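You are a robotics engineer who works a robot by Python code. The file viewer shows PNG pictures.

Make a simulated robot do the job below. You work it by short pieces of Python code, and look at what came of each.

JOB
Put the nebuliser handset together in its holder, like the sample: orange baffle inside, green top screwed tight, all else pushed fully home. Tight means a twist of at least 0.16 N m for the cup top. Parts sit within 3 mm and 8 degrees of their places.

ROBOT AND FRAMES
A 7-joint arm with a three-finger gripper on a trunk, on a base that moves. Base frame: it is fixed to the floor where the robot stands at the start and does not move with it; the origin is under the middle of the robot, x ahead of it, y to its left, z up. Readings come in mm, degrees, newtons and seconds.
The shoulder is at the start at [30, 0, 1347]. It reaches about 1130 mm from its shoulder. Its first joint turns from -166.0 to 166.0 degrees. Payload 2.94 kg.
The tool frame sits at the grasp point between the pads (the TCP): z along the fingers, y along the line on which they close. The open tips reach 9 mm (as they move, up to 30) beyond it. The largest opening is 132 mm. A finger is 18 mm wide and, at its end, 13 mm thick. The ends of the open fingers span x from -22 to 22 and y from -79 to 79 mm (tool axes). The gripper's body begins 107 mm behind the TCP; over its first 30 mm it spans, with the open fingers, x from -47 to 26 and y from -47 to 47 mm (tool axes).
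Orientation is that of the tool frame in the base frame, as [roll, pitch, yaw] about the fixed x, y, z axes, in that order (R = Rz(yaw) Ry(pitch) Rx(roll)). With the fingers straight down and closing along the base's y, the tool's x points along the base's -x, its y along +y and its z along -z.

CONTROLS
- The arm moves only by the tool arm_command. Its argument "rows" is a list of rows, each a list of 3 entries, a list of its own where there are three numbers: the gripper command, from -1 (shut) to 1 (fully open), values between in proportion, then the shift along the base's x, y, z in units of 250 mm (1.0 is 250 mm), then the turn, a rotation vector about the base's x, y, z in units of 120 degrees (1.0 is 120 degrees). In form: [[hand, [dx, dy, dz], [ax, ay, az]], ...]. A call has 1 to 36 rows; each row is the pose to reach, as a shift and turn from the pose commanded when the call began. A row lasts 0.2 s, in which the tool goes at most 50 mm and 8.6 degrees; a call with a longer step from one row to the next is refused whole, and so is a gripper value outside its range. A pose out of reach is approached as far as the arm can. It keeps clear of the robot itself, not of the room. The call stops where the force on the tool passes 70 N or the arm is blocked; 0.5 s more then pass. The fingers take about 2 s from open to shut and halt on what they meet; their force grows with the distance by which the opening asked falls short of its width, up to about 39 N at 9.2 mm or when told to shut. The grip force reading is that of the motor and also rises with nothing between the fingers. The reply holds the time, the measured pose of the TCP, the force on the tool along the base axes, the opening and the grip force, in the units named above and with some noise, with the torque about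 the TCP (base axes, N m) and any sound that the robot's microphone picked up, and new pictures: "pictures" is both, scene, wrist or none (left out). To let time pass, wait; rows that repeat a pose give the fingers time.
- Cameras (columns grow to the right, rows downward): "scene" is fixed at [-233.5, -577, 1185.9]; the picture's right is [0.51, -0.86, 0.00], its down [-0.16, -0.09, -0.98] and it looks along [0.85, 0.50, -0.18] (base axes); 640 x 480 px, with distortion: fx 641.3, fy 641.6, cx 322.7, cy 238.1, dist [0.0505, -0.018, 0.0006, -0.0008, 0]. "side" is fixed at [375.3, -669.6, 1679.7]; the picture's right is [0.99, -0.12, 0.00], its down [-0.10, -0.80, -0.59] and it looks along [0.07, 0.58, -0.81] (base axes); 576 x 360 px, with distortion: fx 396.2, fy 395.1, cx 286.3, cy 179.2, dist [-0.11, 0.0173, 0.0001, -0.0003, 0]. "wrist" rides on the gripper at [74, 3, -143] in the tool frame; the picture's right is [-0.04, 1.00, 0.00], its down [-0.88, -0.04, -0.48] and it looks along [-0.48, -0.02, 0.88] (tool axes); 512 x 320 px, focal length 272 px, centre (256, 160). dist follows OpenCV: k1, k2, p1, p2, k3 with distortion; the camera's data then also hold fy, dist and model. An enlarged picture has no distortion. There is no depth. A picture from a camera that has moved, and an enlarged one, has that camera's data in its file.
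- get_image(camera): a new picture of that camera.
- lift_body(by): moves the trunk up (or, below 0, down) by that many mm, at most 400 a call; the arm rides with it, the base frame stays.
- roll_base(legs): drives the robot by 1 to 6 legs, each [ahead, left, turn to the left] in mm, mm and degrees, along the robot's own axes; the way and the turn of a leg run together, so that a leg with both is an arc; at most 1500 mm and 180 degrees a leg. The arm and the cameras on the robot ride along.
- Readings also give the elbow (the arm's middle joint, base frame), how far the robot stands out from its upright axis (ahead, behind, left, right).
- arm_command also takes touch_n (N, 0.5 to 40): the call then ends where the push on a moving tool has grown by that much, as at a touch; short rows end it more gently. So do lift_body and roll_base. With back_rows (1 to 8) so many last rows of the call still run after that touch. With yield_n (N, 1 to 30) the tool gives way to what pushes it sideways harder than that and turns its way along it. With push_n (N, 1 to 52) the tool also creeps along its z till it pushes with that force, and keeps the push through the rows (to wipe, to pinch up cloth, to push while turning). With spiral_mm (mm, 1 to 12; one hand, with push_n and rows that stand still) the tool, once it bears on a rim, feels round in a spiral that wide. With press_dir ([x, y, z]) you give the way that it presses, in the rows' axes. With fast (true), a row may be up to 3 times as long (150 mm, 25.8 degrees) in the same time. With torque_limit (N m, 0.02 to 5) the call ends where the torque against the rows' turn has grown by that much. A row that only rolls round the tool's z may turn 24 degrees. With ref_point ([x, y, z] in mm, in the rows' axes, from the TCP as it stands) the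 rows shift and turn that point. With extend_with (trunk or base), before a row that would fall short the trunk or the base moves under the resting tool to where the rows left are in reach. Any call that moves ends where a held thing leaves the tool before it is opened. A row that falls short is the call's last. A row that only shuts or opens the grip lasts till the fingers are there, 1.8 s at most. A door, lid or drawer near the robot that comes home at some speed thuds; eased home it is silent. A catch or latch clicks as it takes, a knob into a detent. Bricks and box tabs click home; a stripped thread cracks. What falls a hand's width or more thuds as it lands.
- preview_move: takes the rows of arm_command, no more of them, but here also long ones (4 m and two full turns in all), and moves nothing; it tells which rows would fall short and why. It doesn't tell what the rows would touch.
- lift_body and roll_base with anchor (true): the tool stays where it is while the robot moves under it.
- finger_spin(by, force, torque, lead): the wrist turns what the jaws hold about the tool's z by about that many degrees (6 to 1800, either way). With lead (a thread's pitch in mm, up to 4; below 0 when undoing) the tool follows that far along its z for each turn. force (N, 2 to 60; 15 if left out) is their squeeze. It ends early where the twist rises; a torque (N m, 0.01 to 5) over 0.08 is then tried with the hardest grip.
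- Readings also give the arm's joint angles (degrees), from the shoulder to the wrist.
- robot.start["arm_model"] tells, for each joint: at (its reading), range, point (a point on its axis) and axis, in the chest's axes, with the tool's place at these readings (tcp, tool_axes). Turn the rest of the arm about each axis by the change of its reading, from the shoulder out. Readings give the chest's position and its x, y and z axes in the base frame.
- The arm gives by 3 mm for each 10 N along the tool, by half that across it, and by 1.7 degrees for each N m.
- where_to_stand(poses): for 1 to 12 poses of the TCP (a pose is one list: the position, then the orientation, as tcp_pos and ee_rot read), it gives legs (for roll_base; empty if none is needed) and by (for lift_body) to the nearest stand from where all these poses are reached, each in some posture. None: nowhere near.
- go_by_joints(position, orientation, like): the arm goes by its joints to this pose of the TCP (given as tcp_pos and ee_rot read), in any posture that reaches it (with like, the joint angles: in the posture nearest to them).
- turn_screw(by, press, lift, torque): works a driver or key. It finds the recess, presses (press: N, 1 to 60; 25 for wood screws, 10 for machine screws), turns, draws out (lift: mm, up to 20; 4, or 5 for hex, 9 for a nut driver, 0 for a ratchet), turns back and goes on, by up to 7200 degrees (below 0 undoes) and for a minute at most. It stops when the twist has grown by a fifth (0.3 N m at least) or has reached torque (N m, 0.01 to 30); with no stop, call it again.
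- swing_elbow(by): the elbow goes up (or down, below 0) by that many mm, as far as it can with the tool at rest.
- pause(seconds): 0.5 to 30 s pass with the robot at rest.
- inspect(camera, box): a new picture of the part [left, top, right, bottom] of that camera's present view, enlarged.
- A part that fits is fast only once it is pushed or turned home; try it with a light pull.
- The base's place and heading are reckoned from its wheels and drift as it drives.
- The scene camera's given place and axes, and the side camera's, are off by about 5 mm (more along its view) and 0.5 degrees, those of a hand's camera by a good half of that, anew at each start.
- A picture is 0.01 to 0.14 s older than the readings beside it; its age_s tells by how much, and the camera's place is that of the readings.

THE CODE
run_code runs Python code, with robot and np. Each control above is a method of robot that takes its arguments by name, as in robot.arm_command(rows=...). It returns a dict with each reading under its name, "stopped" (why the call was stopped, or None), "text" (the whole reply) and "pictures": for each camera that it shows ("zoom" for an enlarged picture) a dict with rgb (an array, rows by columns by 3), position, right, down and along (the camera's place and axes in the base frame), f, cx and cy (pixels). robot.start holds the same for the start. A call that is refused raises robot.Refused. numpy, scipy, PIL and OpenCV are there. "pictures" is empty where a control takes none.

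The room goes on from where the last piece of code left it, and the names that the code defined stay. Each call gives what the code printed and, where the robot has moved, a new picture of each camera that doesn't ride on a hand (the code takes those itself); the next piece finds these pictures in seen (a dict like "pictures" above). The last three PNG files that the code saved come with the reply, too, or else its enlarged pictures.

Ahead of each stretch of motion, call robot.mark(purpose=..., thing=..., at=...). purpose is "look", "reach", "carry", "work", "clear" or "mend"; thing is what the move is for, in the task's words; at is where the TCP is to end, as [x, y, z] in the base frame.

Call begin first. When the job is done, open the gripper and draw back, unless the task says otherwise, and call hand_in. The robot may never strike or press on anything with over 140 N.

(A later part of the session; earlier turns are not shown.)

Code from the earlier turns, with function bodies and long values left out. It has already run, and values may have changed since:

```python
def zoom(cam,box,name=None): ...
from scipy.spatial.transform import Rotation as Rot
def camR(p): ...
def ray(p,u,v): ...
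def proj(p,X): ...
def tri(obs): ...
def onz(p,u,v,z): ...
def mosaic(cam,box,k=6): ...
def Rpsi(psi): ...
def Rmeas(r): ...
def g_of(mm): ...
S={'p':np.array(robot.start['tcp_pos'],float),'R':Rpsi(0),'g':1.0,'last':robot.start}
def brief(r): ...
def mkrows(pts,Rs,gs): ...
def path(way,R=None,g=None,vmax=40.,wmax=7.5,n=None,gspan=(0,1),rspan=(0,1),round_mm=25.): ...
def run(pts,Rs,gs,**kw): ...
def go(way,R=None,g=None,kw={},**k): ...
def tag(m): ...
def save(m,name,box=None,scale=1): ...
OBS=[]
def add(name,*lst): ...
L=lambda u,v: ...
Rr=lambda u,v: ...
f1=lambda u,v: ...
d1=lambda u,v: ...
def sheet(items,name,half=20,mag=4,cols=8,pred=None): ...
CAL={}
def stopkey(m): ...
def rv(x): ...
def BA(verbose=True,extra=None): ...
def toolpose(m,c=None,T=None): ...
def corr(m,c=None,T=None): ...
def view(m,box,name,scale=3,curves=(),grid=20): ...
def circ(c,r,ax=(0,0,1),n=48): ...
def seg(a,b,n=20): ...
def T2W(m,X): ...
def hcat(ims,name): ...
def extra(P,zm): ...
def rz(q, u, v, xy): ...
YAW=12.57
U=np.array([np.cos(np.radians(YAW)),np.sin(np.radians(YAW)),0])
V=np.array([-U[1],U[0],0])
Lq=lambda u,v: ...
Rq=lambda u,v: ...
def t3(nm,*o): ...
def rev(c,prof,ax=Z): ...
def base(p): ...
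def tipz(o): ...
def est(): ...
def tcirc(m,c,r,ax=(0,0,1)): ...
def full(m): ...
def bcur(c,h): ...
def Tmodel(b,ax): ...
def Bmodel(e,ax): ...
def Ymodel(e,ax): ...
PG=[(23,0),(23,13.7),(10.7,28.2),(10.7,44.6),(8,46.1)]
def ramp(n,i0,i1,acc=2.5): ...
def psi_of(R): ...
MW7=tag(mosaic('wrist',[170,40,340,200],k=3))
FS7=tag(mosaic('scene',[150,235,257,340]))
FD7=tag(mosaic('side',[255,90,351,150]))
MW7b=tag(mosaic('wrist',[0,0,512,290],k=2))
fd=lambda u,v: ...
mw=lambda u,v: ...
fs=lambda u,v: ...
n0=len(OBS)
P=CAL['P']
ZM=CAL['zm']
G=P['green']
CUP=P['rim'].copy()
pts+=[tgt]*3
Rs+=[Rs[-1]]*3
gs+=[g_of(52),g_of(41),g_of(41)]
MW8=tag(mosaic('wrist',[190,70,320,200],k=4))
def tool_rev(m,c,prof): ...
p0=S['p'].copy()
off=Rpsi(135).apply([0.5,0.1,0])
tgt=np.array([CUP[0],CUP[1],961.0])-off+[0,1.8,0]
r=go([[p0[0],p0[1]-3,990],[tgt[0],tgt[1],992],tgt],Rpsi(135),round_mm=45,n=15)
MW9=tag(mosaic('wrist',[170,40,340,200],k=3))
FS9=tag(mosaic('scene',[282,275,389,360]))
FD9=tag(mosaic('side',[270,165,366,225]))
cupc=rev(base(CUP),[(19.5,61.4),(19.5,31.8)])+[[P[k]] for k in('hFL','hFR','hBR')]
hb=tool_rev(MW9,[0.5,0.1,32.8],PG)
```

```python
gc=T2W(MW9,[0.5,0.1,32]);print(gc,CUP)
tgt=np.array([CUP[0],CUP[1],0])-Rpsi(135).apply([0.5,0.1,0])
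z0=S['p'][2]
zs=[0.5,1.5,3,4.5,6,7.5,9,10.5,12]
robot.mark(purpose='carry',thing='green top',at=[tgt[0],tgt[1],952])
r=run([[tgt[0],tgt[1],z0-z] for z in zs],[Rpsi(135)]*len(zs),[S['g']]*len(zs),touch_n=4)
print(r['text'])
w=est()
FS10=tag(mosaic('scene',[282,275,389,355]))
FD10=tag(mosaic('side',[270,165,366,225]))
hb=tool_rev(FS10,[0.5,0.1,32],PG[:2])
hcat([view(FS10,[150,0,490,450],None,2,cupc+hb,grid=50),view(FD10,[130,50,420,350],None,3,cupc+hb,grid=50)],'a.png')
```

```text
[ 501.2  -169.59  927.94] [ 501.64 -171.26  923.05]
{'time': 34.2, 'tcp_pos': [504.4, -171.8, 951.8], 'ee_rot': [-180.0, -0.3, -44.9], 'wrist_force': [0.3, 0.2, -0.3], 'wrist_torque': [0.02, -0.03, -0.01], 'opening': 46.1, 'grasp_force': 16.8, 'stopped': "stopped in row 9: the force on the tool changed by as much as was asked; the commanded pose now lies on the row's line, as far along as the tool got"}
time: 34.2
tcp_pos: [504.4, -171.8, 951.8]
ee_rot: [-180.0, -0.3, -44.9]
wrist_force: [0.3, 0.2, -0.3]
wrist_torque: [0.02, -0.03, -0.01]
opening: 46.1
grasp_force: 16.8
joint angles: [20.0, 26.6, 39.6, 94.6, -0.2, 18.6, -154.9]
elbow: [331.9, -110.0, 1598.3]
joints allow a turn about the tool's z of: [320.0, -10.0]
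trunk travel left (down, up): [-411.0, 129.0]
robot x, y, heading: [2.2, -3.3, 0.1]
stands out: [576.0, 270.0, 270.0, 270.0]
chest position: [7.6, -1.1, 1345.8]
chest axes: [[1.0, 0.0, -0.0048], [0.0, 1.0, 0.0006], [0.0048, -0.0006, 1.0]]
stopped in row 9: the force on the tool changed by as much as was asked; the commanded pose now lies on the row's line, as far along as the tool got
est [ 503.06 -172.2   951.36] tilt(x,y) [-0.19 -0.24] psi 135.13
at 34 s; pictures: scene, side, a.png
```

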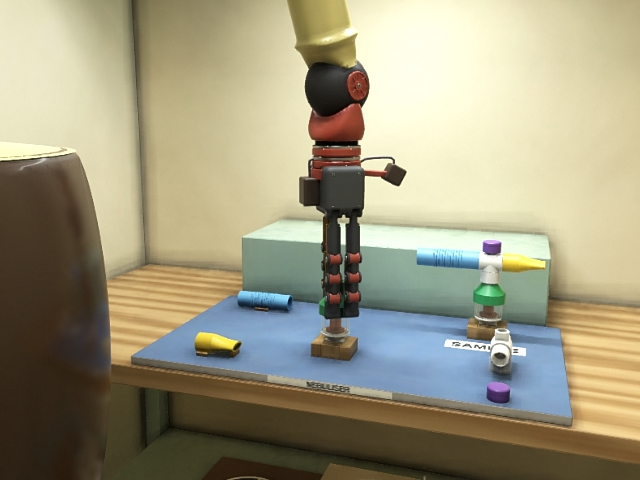

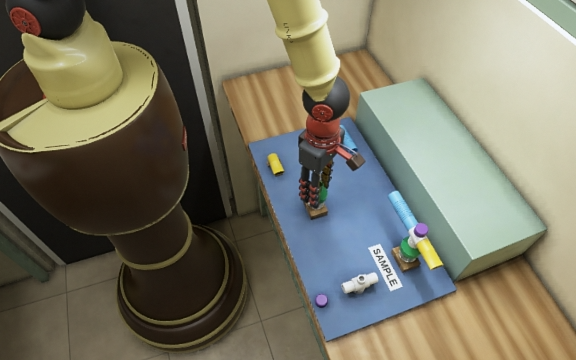

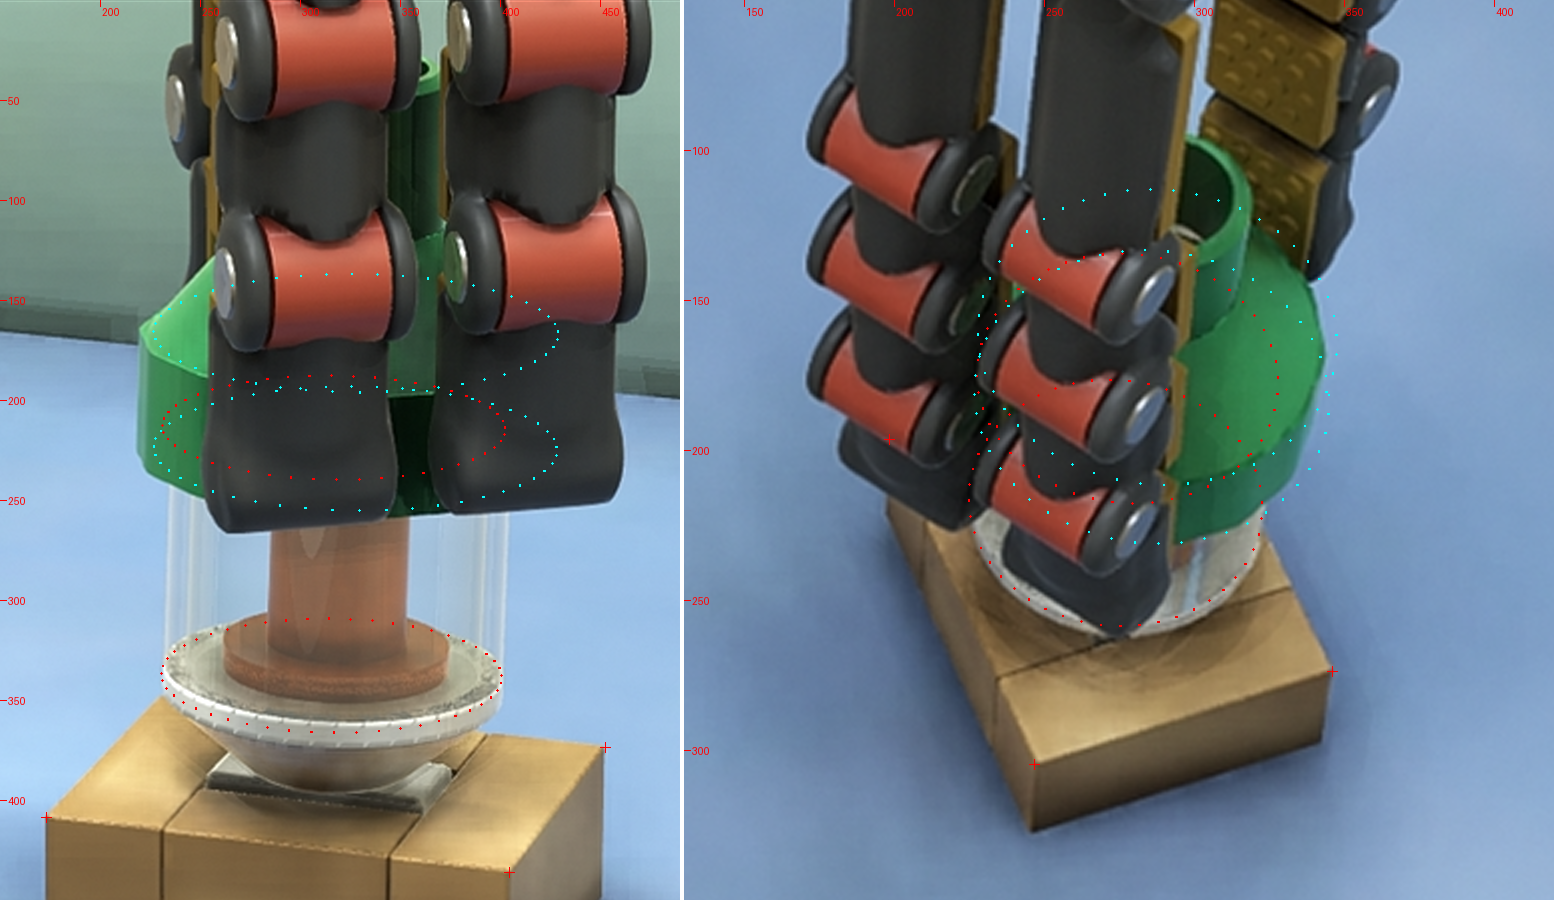

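```python
robot.mark(purpose='work',thing='green top',at=[502.5,-171.5,948])
def twist(angs,g=None,**kw):
    g=S['g'] if g is None else g
    r=robot.arm_command(rows=[[g,[0,0,0],[0,0,-a/120.]] for a in angs],**kw)
    S['last']=r;S['g']=g;print(r['text']);return r
r=twist(np.cumsum([4,8]+[12]*9),push_n=5,torque_limit=0.08)
w=est()
FS11=tag(mosaic('scene',[282,275,389,355]))
def gcur(h,c=None): return [(x,'cyan') for x in rev(base(CUP if c is None else c)+[0,0,h],PG)]
view(FS11,[150,0,490,450],'a.png',2.5,cupc+gcur(54.7),grid=50)
```

```text
time: 37.3
tcp_pos: [504.5, -172.1, 950.7]
ee_rot: [180.0, -0.7, -165.2]
wrist_force: [-1.2, 0.3, 4.2]
wrist_torque: [-0.03, 0.02, 0.07]
opening: 46.1
grasp_force: 16.0
joint angles: [19.9, 26.8, 40.2, 93.2, -0.9, 20.0, -33.9]
elbow: [333.1, -110.8, 1596.3]
joints allow a turn about the tool's z of: [200.0, -130.0]
trunk travel left (down, up): [-411.0, 129.0]
robot x, y, heading: [2.2, -3.3, 0.1]
stands out: [567.0, 270.0, 270.0, 270.0]
chest position: [5.5, -1.2, 1346.1]
chest axes: [[1.0, 0.0, -0.0042], [0.0, 1.0, 0.0005], [0.0042, -0.0005, 1.0]]
est [ 503.84 -172.13  950.2 ] tilt(x,y) [-0.16  0.62] psi 14.87
at 37 s; pictures: scene, side, a.png
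```

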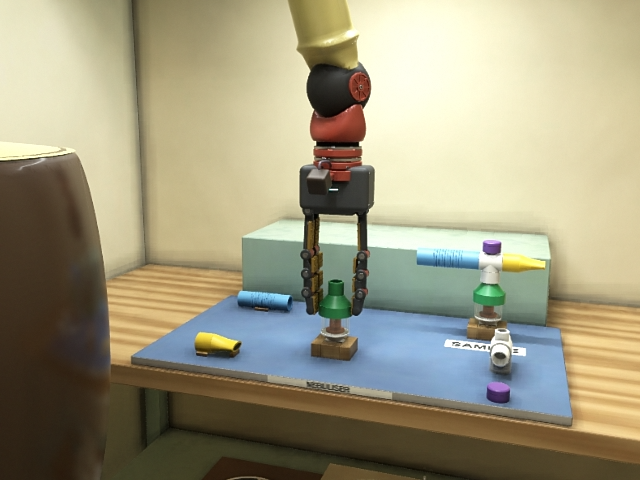

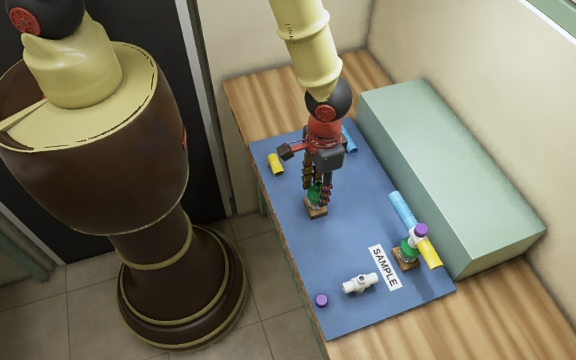

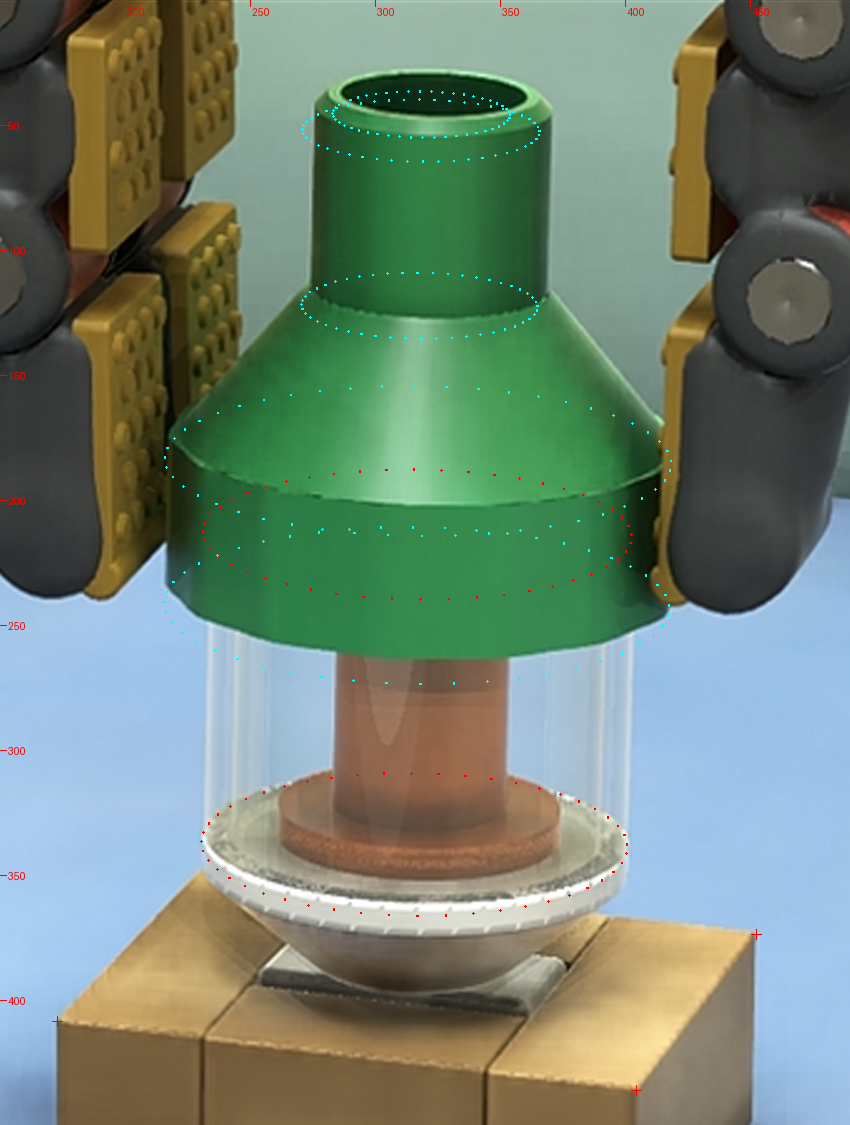

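```python
def twist2(angs,shift=(0,0,0),tilt=(0,0,0),g=None,nb=3,**kw):
    g=S['g'] if g is None else g;rows=[]
    for i,a in enumerate(angs):
        f=min(1,(i+1)/nb);R=Rot.from_euler('z',-a,degrees=True)
        R=R*rv(np.array(tilt,float)*f)
        rows.append([g,[float(x)*f/250 for x in shift],[float(x) for x in np.degrees(R.as_rotvec())/120]])
    r=robot.arm_command(rows=rows,**kw);S['last']=r;S['g']=g;print(r['text']);return r
angs=np.cumsum([4,7,8]+[10]*17)
try:
    r=twist2(angs,shift=(-1.6,0.4,0),push_n=5,torque_limit=0.08)
except robot.Refused as e:
    print('refused',e)
    r=twist2(np.cumsum([4,7]+[8.4]*21),shift=(-1.6,0.4,0),push_n=5,torque_limit=0.08)
w=est()
FS12=tag(mosaic('scene',[282,275,389,355]))
view(FS12,[150,0,490,450],'a.png',2.5,cupc+gcur(54.7),grid=50)
```

```text
time: 41.7
tcp_pos: [502.9, -170.8, 948.4]
ee_rot: [-179.8, -0.1, 6.2]
wrist_force: [-0.3, 0.8, 4.6]
wrist_torque: [0.03, 0.05, -0.01]
opening: 46.1
grasp_force: 16.0
joint angles: [20.2, 26.5, 40.6, 93.7, 0.9, 18.8, 152.8]
elbow: [332.6, -110.3, 1594.5]
joints allow a turn about the tool's z of: [20.0, -320.0]
trunk travel left (down, up): [-411.0, 129.0]
robot x, y, heading: [2.2, -3.3, 0.1]
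stands out: [597.0, 270.0, 270.0, 270.0]
chest position: [5.5, -1.0, 1346.1]
chest axes: [[1.0, 0.0, -0.0042], [0.0, 1.0, 0.0004], [0.0042, -0.0004, 1.0]]
est [ 501.37 -170.86  948.25] tilt(x,y) [ 0.22 -0.15] psi -173.82
at 42 s; pictures: scene, side, a.png
```

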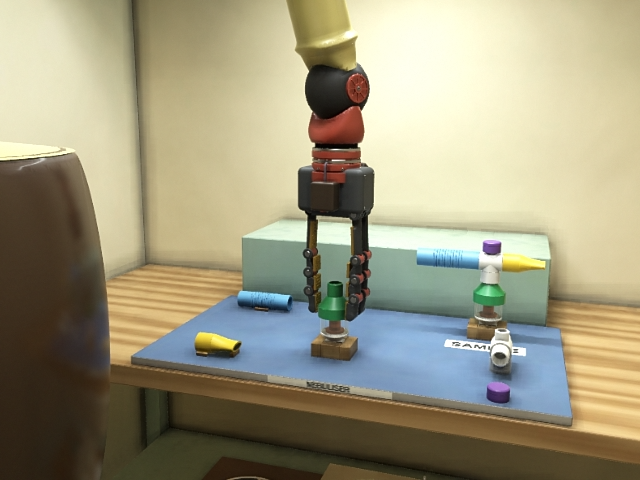

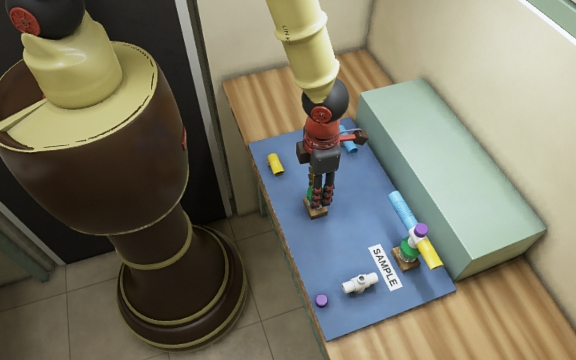

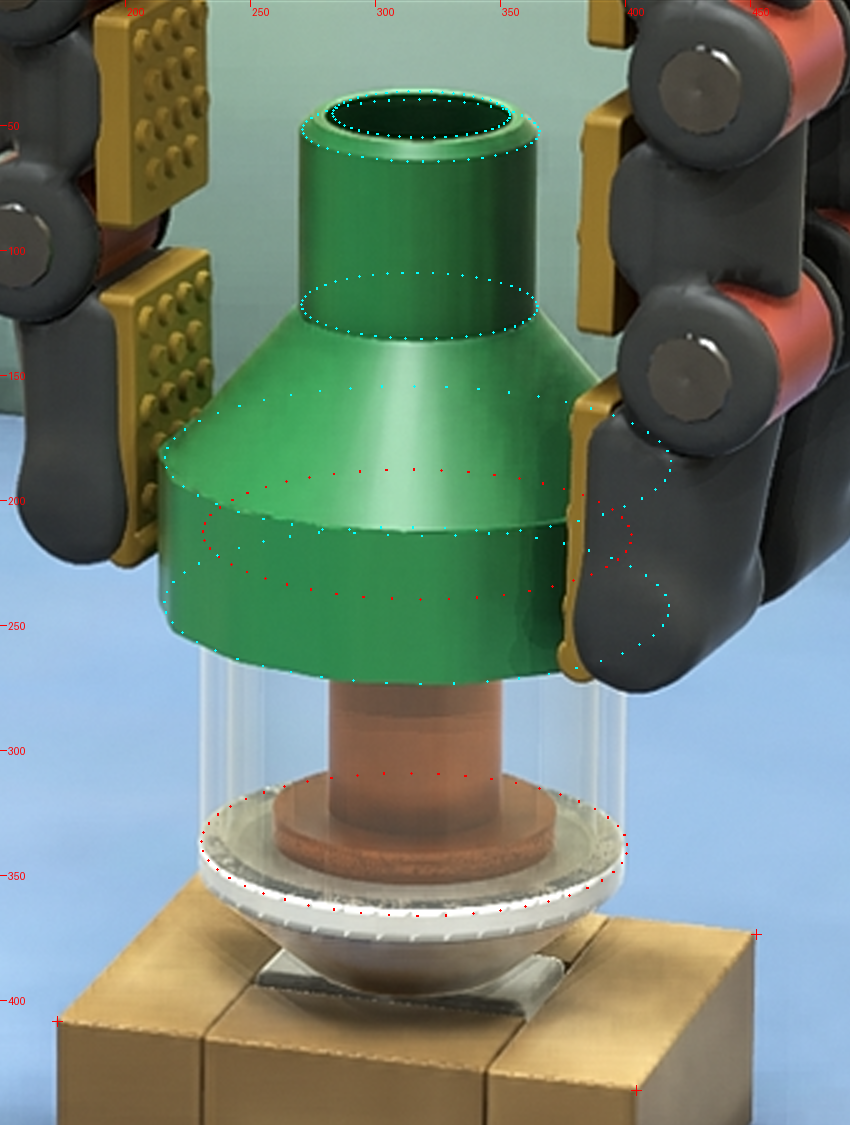

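```python
back=np.cumsum([8,20,23,23,23,16,7])
rows=[[g_of(55),[0,0,0],[0,0,0]]]+[[g_of(55),[0,0,0],[0,0,float(a)/120]] for a in back]+[[g_of(40),[0,0,0],[0,0,1.0]]]
r=robot.arm_command(rows=rows);S['last']=r;S['g']=g_of(40);print(r['text'])
w=est()
r=twist2(np.cumsum([3]+[5]*25),push_n=5,torque_limit=0.10)
w=est()
FS13=tag(mosaic('scene',[282,275,389,355]))
view(FS13,[150,0,490,450],'a.png',2.5,cupc+gcur(54.7),grid=50)
```

```text
time: 46.0
tcp_pos: [501.9, -171.0, 945.9]
ee_rot: [-179.9, -0.6, 126.1]
wrist_force: [1.4, -0.1, 0.1]
wrist_torque: [-0.01, -0.05, -0.02]
opening: 45.6
grasp_force: 19.1
joint angles: [20.2, 26.6, 41.3, 92.9, 0.6, 19.6, 33.1]
elbow: [333.0, -109.8, 1592.8]
joints allow a turn about the tool's z of: [140.0, -200.0]
trunk travel left (down, up): [-411.0, 129.0]
robot x, y, heading: [2.2, -3.3, 0.1]
stands out: [565.0, 270.0, 270.0, 270.0]
chest position: [6.8, -0.7, 1347.7]
chest axes: [[1.0, 0.0, -0.0048], [0.0, 1.0, 0.0006], [0.0048, -0.0006, 1.0]]
est [ 501.6  -170.98  946.01] tilt(x,y) [0.35 0.44] psi -53.86
time: 48.2
tcp_pos: [502.4, -171.3, 945.6]
ee_rot: [-179.8, -0.5, 92.1]
wrist_force: [-0.9, 0.1, 0.3]
wrist_torque: [0.01, -0.03, -0.03]
opening: 45.6
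grasp_force: 18.8
joint angles: [20.3, 26.6, 41.3, 92.9, 1.5, 19.4, 66.0]
elbow: [331.0, -112.1, 1592.6]
joints allow a turn about the tool's z of: [100.0, -240.0]
trunk travel left (down, up): [-411.0, 129.0]
robot x, y, heading: [2.2, -3.3, 0.1]
stands out: [565.0, 270.0, 270.0, 270.0]
chest position: [6.8, -0.7, 1347.6]
chest axes: [[1.0, 0.0, -0.0048], [0.0, 1.0, 0.0006], [0.0048, -0.0006, 1.0]]
stopped in row 9: the torque grew by the amount asked; the commanded pose is now the measured one
est [ 501.71 -172.09  945.35] tilt(x,y) [0.48 0.19] psi -87.79
at 48 s; pictures: scene, side, a.png
```

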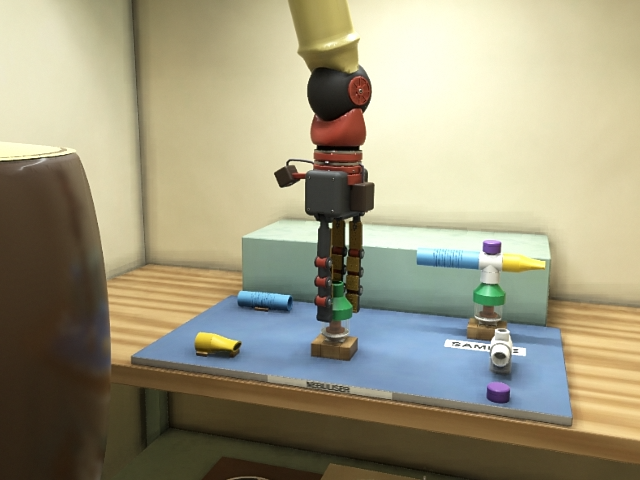

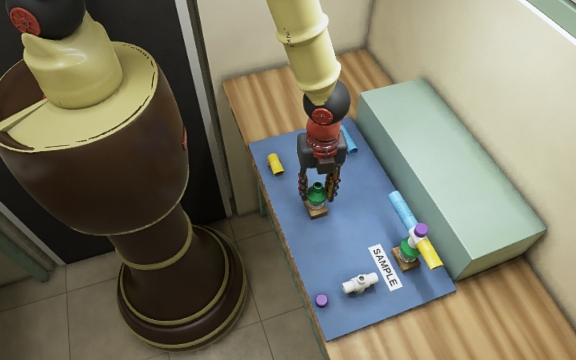

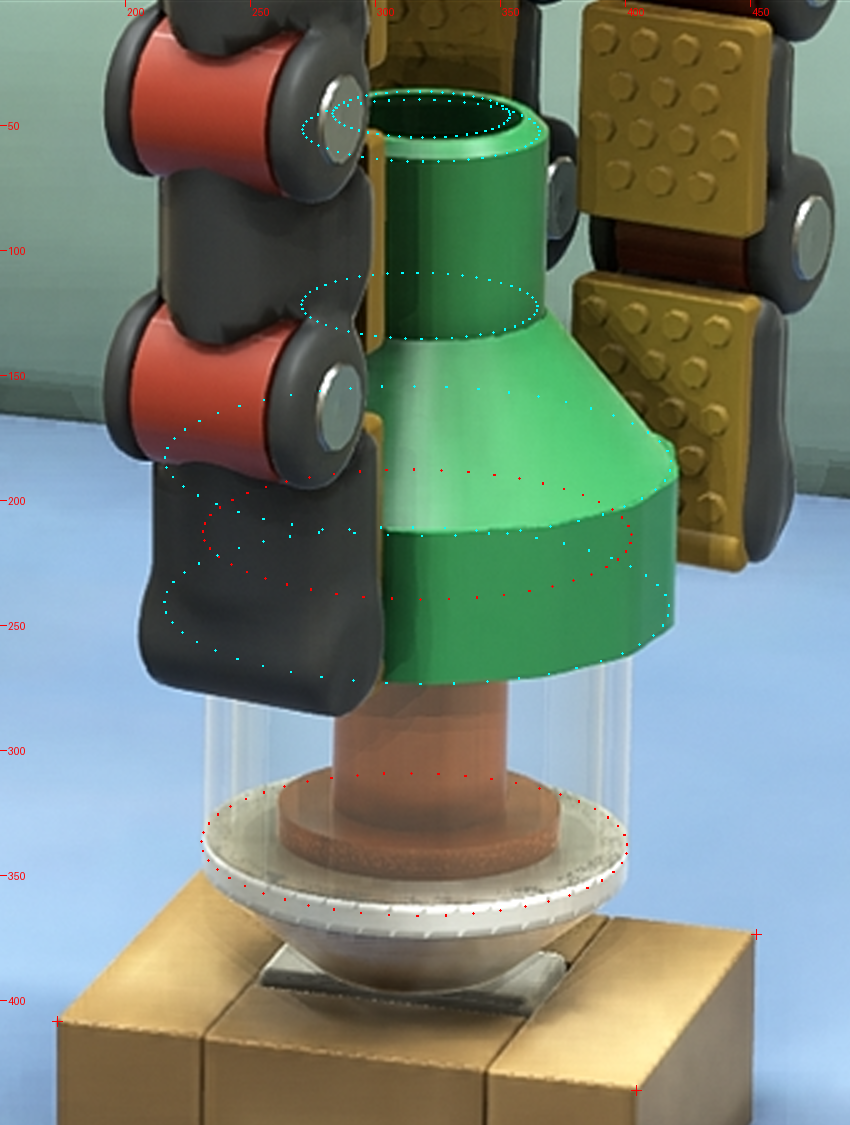

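```python
r=twist2(list(np.cumsum([1.5]*7))+[10.5,10.5],push_n=4,torque_limit=0.25)
```

```text
time: 51.7
tcp_pos: [502.1, -170.1, 945.0]
ee_rot: [-180.0, -0.5, 82.0]
wrist_force: [-0.5, 1.7, 4.7]
mean force: [-0.45, -0.14, 5.13]
wrist_torque: [0.03, -0.06, 0.24]
opening: 45.6
grasp_force: 19.3
joint angles: [20.3, 26.6, 41.3, 92.9, 1.6, 19.0, 76.2]
elbow: [331.0, -112.1, 1592.6]
joints allow a turn about the tool's z of: [90.0, -250.0]
trunk travel left (down, up): [-411.0, 129.0]
robot x, y, heading: [2.2, -3.3, 0.1]
stands out: [563.0, 270.0, 270.0, 270.0]
chest position: [6.6, -0.1, 1345.8]
chest axes: [[1.0, 0.0, -0.0041], [0.0, 1.0, 0.0004], [0.0041, -0.0004, 1.0]]
at 52 s; pictures: scene, side
```

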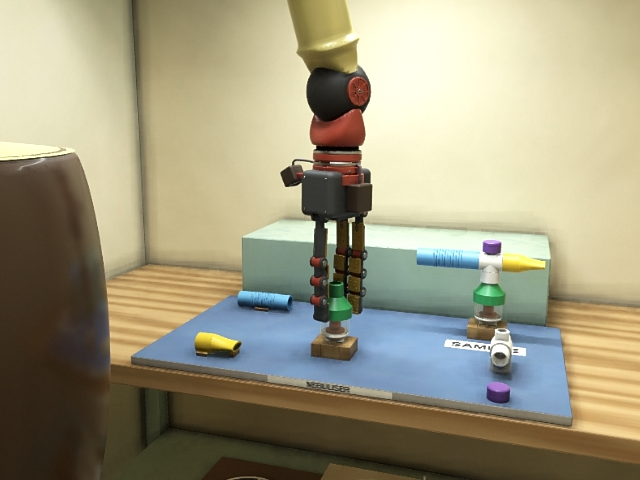

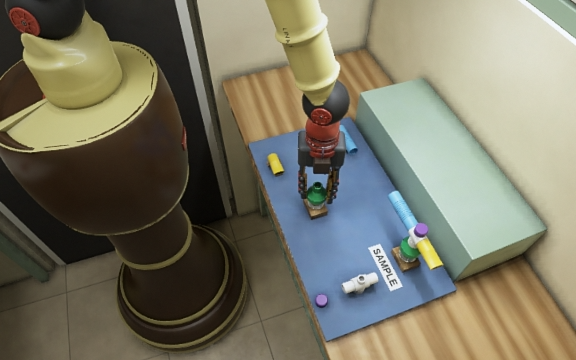

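```python
w=est()
p0=S['p'].copy();ps=psi_of(S['R'])
robot.mark(purpose='clear',thing='green top',at=[p0[0],p0[1],1005])
r=run([p0,p0+[0,0,4]],[S['R']]*2,[g_of(60),g_of(60)])
TT=P['Ttop']
robot.mark(purpose='reach',thing='T-piece',at=[TT[0],TT[1],911.7])
pts,Rs,gs=path([[p0[0],p0[1],1025],[TT[0],TT[1],1020],[TT[0],TT[1]+1.5,955]],Rpsi(YAW),g_of(46),round_mm=35,n=19,gspan=(0.4,0.8))
Rs=[Rpsi(ps+(YAW-ps)*f) for f in ramp(19,3,19)]
r=run(pts,Rs,gs)
w=est()
MW14=tag(mosaic('wrist',[170,40,340,220],k=3))
FS14=tag(mosaic('scene',[282,265,389,355]))
def Tmodel(b,ax):
    b=np.array(b,float);c=b+[0,0,29.9]
    return rev(b,[(13.3,0),(13.3,15.5),(8.7,43),(8.7,53),(5.8,54)])+rev(c,[(13.3,16),(13.3,-16),(10.7,37),(10.7,-37),(8.5,38),(8.5,-38)],ax)
hcat([view(MW14,full(MW14),None,1.8,Tmodel(base(TT),U)+[(T2W(MW14,seg([0,0,0],[0,0,80])),'cyan')],grid=100),view(FS14,[150,0,490,520],None,1.8,cupc+gcur(54.7),grid=50)],'a.png')
```

```text
est [ 501.77 -171.51  945.16] tilt(x,y) [ 0.54 -0.02] psi -98.01
{'time': 53.7, 'tcp_pos': [501.0, -171.7, 948.1], 'ee_rot': [180.0, -0.6, 81.8], 'wrist_force': [-0.2, -0.5, 0.2], 'wrist_torque': [0.05, 0.0, 0.0], 'opening': 60.1, 'grasp_force': 0.1, 'stopped': None}
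{'time': 58.0, 'tcp_pos': [560.2, -381.7, 954.0], 'ee_rot': [-179.9, 0.0, -167.8], 'wrist_force': [0.3, -0.2, 1.3], 'wrist_torque': [0.01, 0.02, -0.03], 'opening': 46.4, 'grasp_force': 0.1, 'stopped': None}
est [ 560.07 -381.48  953.53] tilt(x,y) [-0.12 -0.06] psi 12.2
at 58 s; pictures: scene, side, a.png
```

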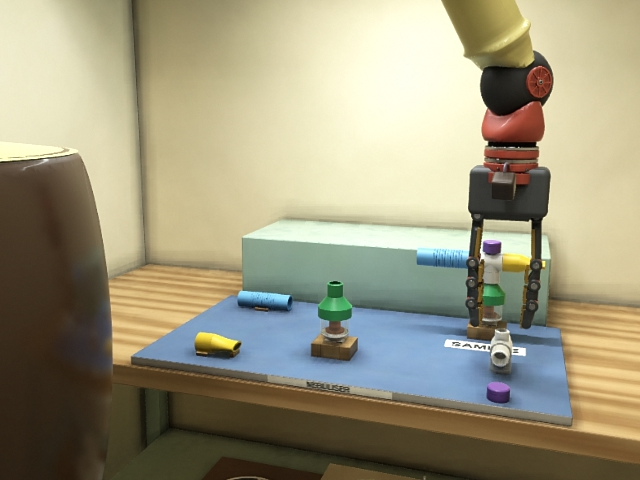

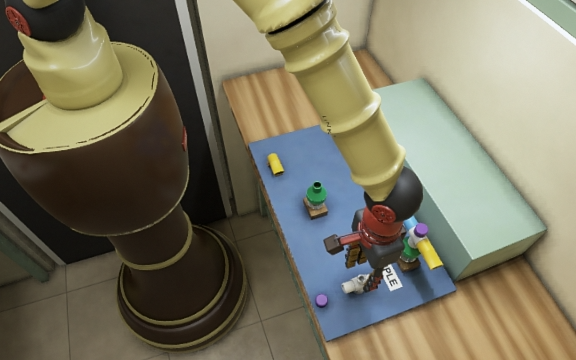

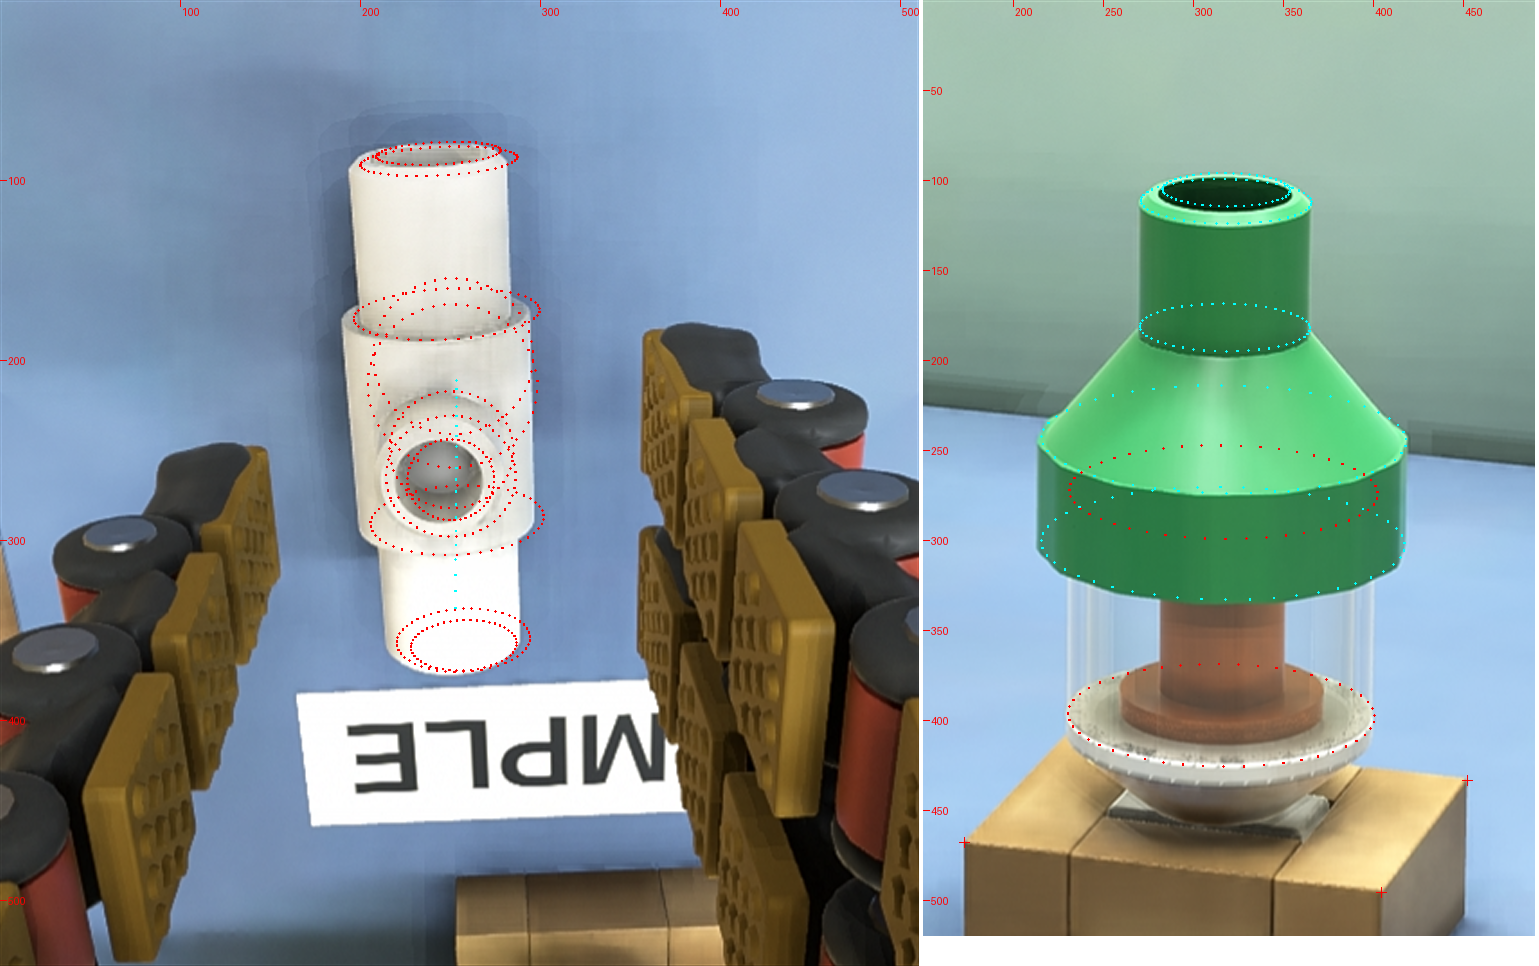

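```python
add('Ttop',(MW14,438.5/1.8,480.5/1.8));add('labFR',(MW14,297/1.8,694/1.8));add('labBR',(MW14,312/1.8,825/1.8))
for k in (0,):
    BA(extra=extra,verbose=False)
P=CAL['P'];ZM=CAL['zm'];CUP=P['rim'].copy();TT=P['Ttop'];print(TT,CUP,ZM,P['green'])
S['p'],S['R']=toolpose(MW14);print(S['p'], onz(corr(MW14),438.5/1.8,480.5/1.8,ZM+54))
tgt=np.array([TT[0],TT[1],ZM+50.2])
pts,Rs,gs=path([[tgt[0],tgt[1],940],tgt],Rpsi(YAW),g_of(42),n=6,round_mm=6)
pts+=[tgt]*3;Rs+=[Rs[-1]]*3;gs+=[g_of(30),g_of(14),g_of(14)]
r=run(pts,Rs,gs)
w=est()
MW15=tag(mosaic('wrist',[190,60,320,210],k=4))
def Ttool(m,c,roll=0):
    return [(T2W(m,Rot.from_euler('x',roll,degrees=True).apply((x-[0,0,29.9])*[1,1,-1])+c),'cyan') for x in Tmodel([0,0,0],[1,0,0])]
view(MW15,full(MW15),'a.png',1.8,Ttool(MW15,[0,0,S['p'][2]-ZM-29.9]),grid=100)
```

```text
[ 560.61 -383.14  915.21] [ 501.64 -171.6   922.75] 861.1522549125461 [492.15  55.99 907.46]
[ 560.04 -380.96  953.66] [ 560.8  -383.35  915.15]
{'time': 61.1, 'tcp_pos': [561.0, -381.8, 910.6], 'ee_rot': [179.8, 0.0, -167.4], 'wrist_force': [0.6, -0.4, 0.5], 'wrist_torque': [0.01, -0.01, 0.03], 'opening': 25.5, 'grasp_force': 39.2, 'stopped': None}
est [ 560.6  -382.13  910.3 ] tilt(x,y) [0.17 0.14] psi 12.61
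at 61 s; pictures: scene, side, a.png
```

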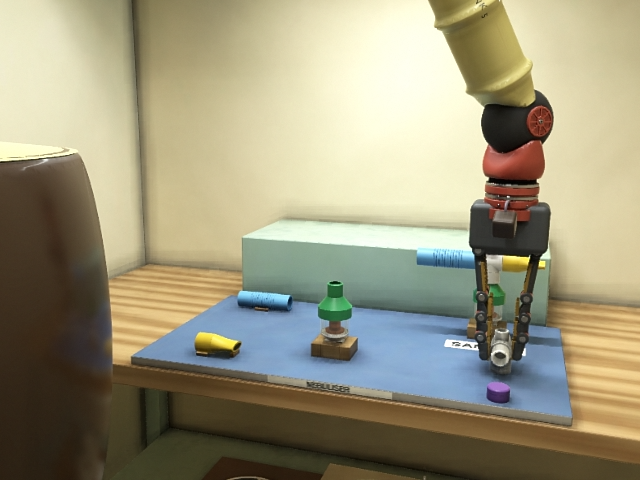

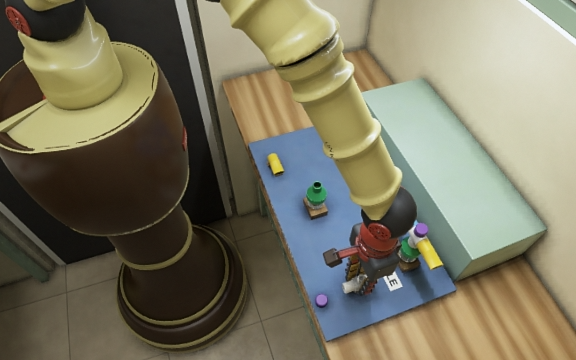

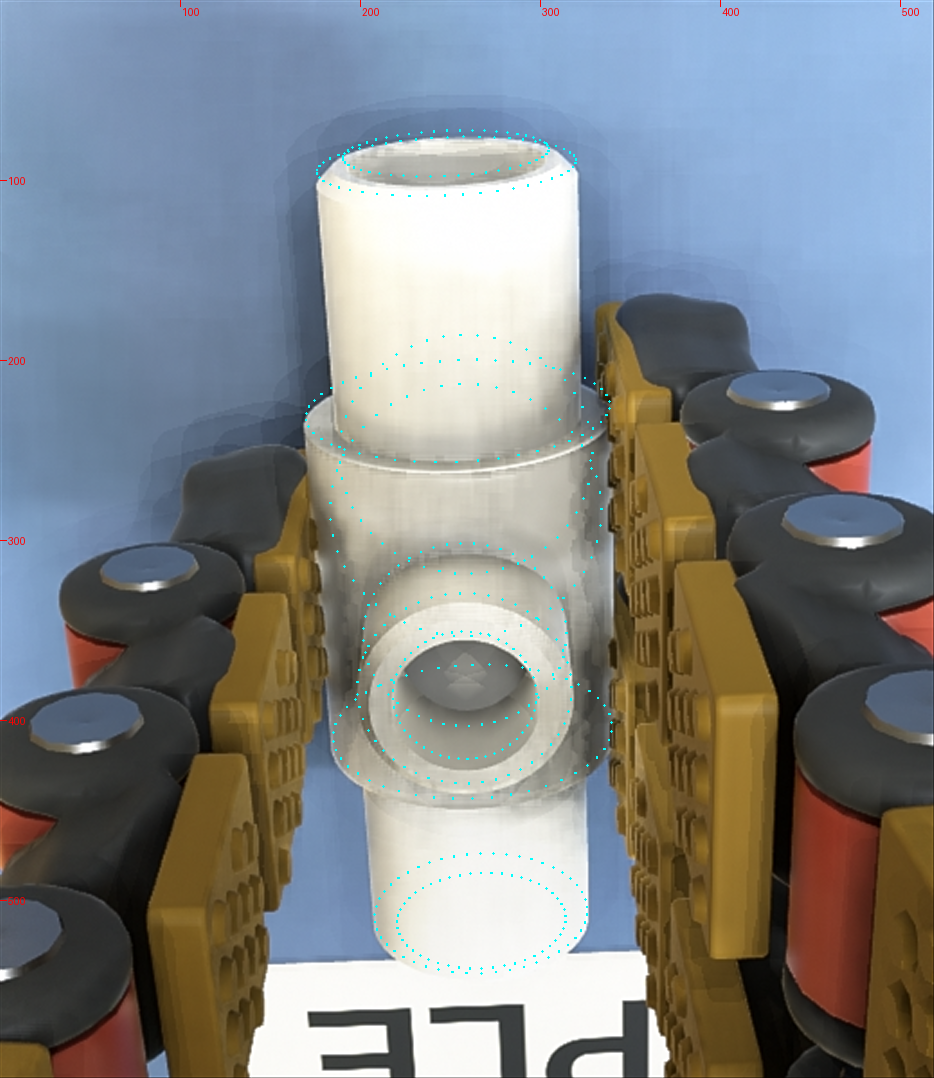

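```python
PS=YAW-90
p0=S['p'].copy()
tgt=np.array([CUP[0],CUP[1],1016.5])-Rpsi(PS).apply([-0.6,0.05,0])
robot.mark(purpose='carry',thing='T-piece',at=[tgt[0],tgt[1],995])
pts,Rs,gs=path([[p0[0]-8,p0[1]+8,1040],[tgt[0],tgt[1]-1,1042],tgt+[0,-1,0]],Rpsi(PS),round_mm=60,n=17)
Rs=[Rpsi(YAW+(PS-YAW)*f) for f in ramp(17,2,16)]
r=run(pts,Rs,gs)
w=est()
MW16=tag(mosaic('wrist',[170,40,340,220],k=3))
FS16=tag(mosaic('scene',[282,235,389,330]))
FD16=tag(mosaic('side',[270,150,366,225]))
gq=[x for x in rev(base(CUP)+[0,0,54.6],PG)]+[[P[k]] for k in('hFL','hFR','hBR')]
hb=Ttool(MW16,[-0.6,0.05,19.2])
hcat([view(MW16,full(MW16),None,1.8,gq+hb,grid=100),view(FS16,[120,0,520,560],None,1.8,gq+hb,grid=50)],'a.png')
view(FD16,[130,0,450,420],'b.png',2.6,gq+hb,grid=50)
print(T2W(MW16,[-0.6,0.05,49.1]),CUP)
```

```text
{'time': 64.8, 'tcp_pos': [501.4, -171.1, 1018.0], 'ee_rot': [-179.9, -0.3, 102.5], 'wrist_force': [0.9, -0.2, 0.1], 'wrist_torque': [-0.02, 0.02, -0.01], 'opening': 25.5, 'grasp_force': 38.7, 'stopped': None}
est [ 501.2  -172.   1018.53] tilt(x,y) [0.19 0.15] psi -77.48
[ 501.24 -172.41  969.43] [ 501.64 -171.6   922.75]
at 65 s; pictures: scene, side, a.png, b.png
```

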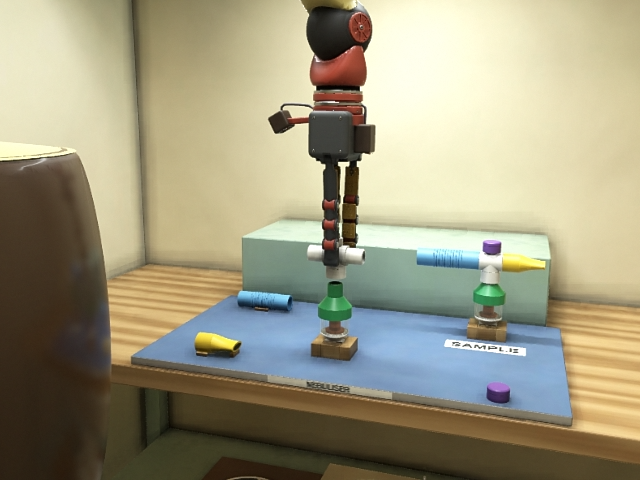

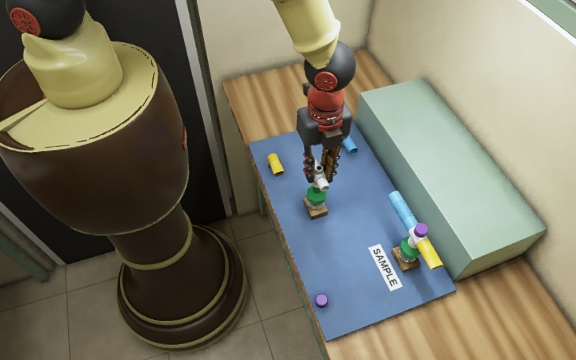

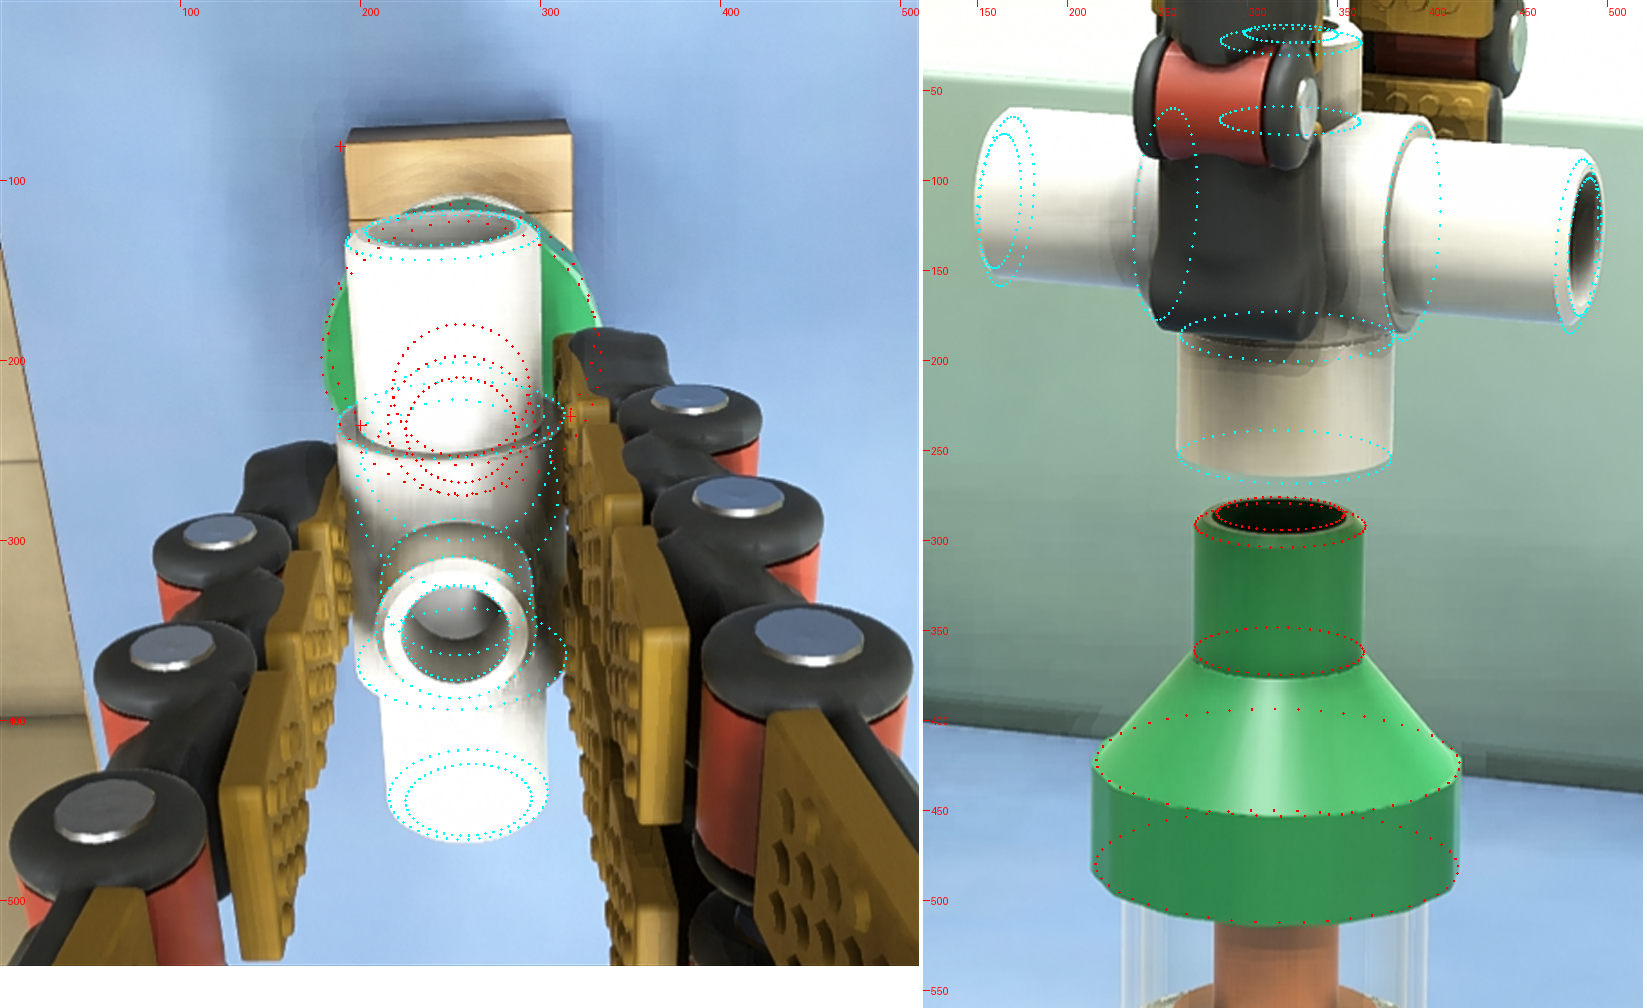

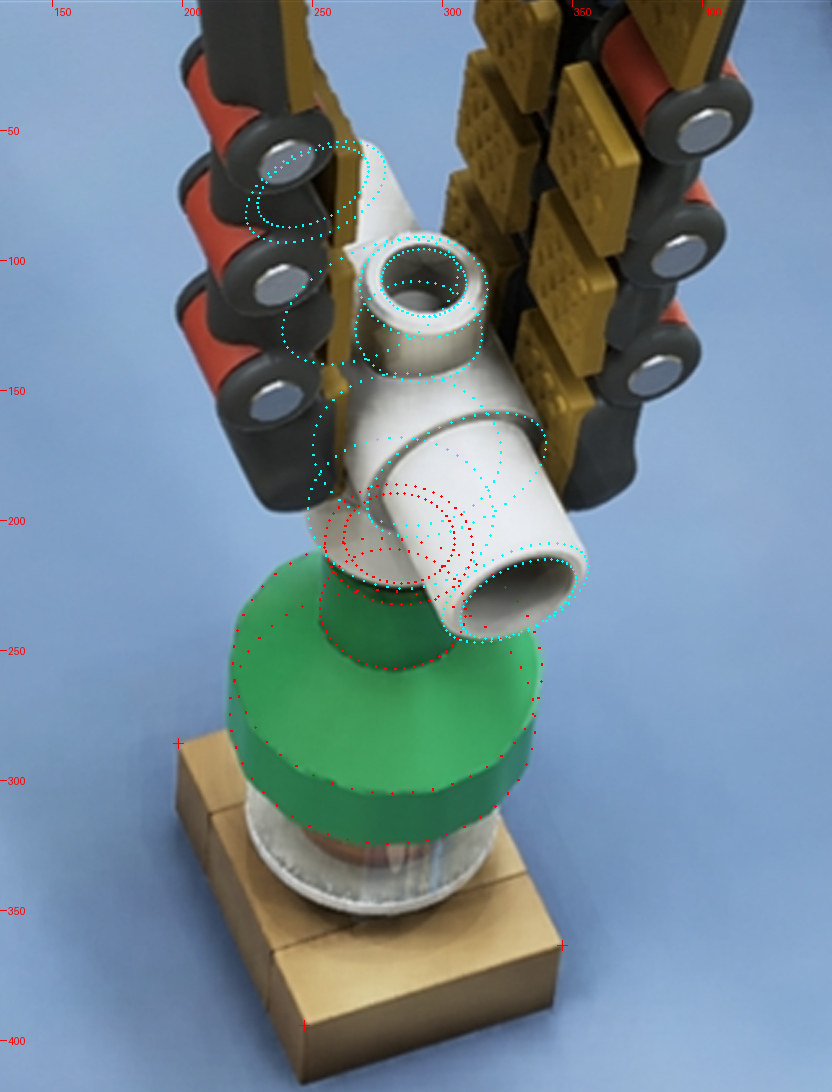

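```python
p0=S['p'].copy();c=np.array([0.3,0.7,0])
zs=[2,5,7.5,10,12.5,15,17.5,20,22,24,26]
r=run([p0+c-[0,0,z] for z in zs],[Rpsi(PS)]*len(zs),[S['g']]*len(zs),touch_n=7)
print(r['text'])
w=est()
FS17=tag(mosaic('scene',[282,255,389,350]))
def Tseat(c=None,h=84.4): return [(x,'cyan') for x in Tmodel(base(CUP if c is None else c)+[0,0,h],V)]
view(FS17,[120,0,520,560],'a.png',2,gq+Tseat()+cupc,grid=50)
```

```text
{'time': 66.7, 'tcp_pos': [502.1, -171.2, 1008.3], 'ee_rot': [-179.9, 0.3, 102.5], 'wrist_force': [-0.4, -0.5, -0.3], 'wrist_torque': [0.03, 0.01, 0.0], 'opening': 25.5, 'grasp_force': 38.6, 'stopped': "stopped in row 7: the force on the tool changed by as much as was asked; the commanded pose now lies on the row's line, as far along as the tool got"}
time: 66.7
tcp_pos: [502.1, -171.2, 1008.3]
ee_rot: [-179.9, 0.3, 102.5]
wrist_force: [-0.4, -0.5, -0.3]
wrist_torque: [0.03, 0.01, 0.0]
opening: 25.5
grasp_force: 38.6
joint angles: [20.0, 19.4, 39.6, 96.3, -0.4, 24.3, 57.8]
elbow: [299.7, -98.2, 1638.2]
joints allow a turn about the tool's z of: [110.0, -230.0]
trunk travel left (down, up): [-411.0, 129.0]
robot x, y, heading: [2.2, -3.3, 0.1]
stands out: [565.0, 270.0, 270.0, 270.0]
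chest position: [5.1, -0.8, 1345.2]
chest axes: [[1.0, 0.0, -0.0045], [0.0, 1.0, 0.0005], [0.0045, -0.0005, 1.0]]
stopped in row 7: the force on the tool changed by as much as was asked; the commanded pose now lies on the row's line, as far along as the tool got
est [ 502.18 -171.73 1008.54] tilt(x,y) [-0.27  0.03] psi -77.44
at 67 s; pictures: scene, side, a.png
```

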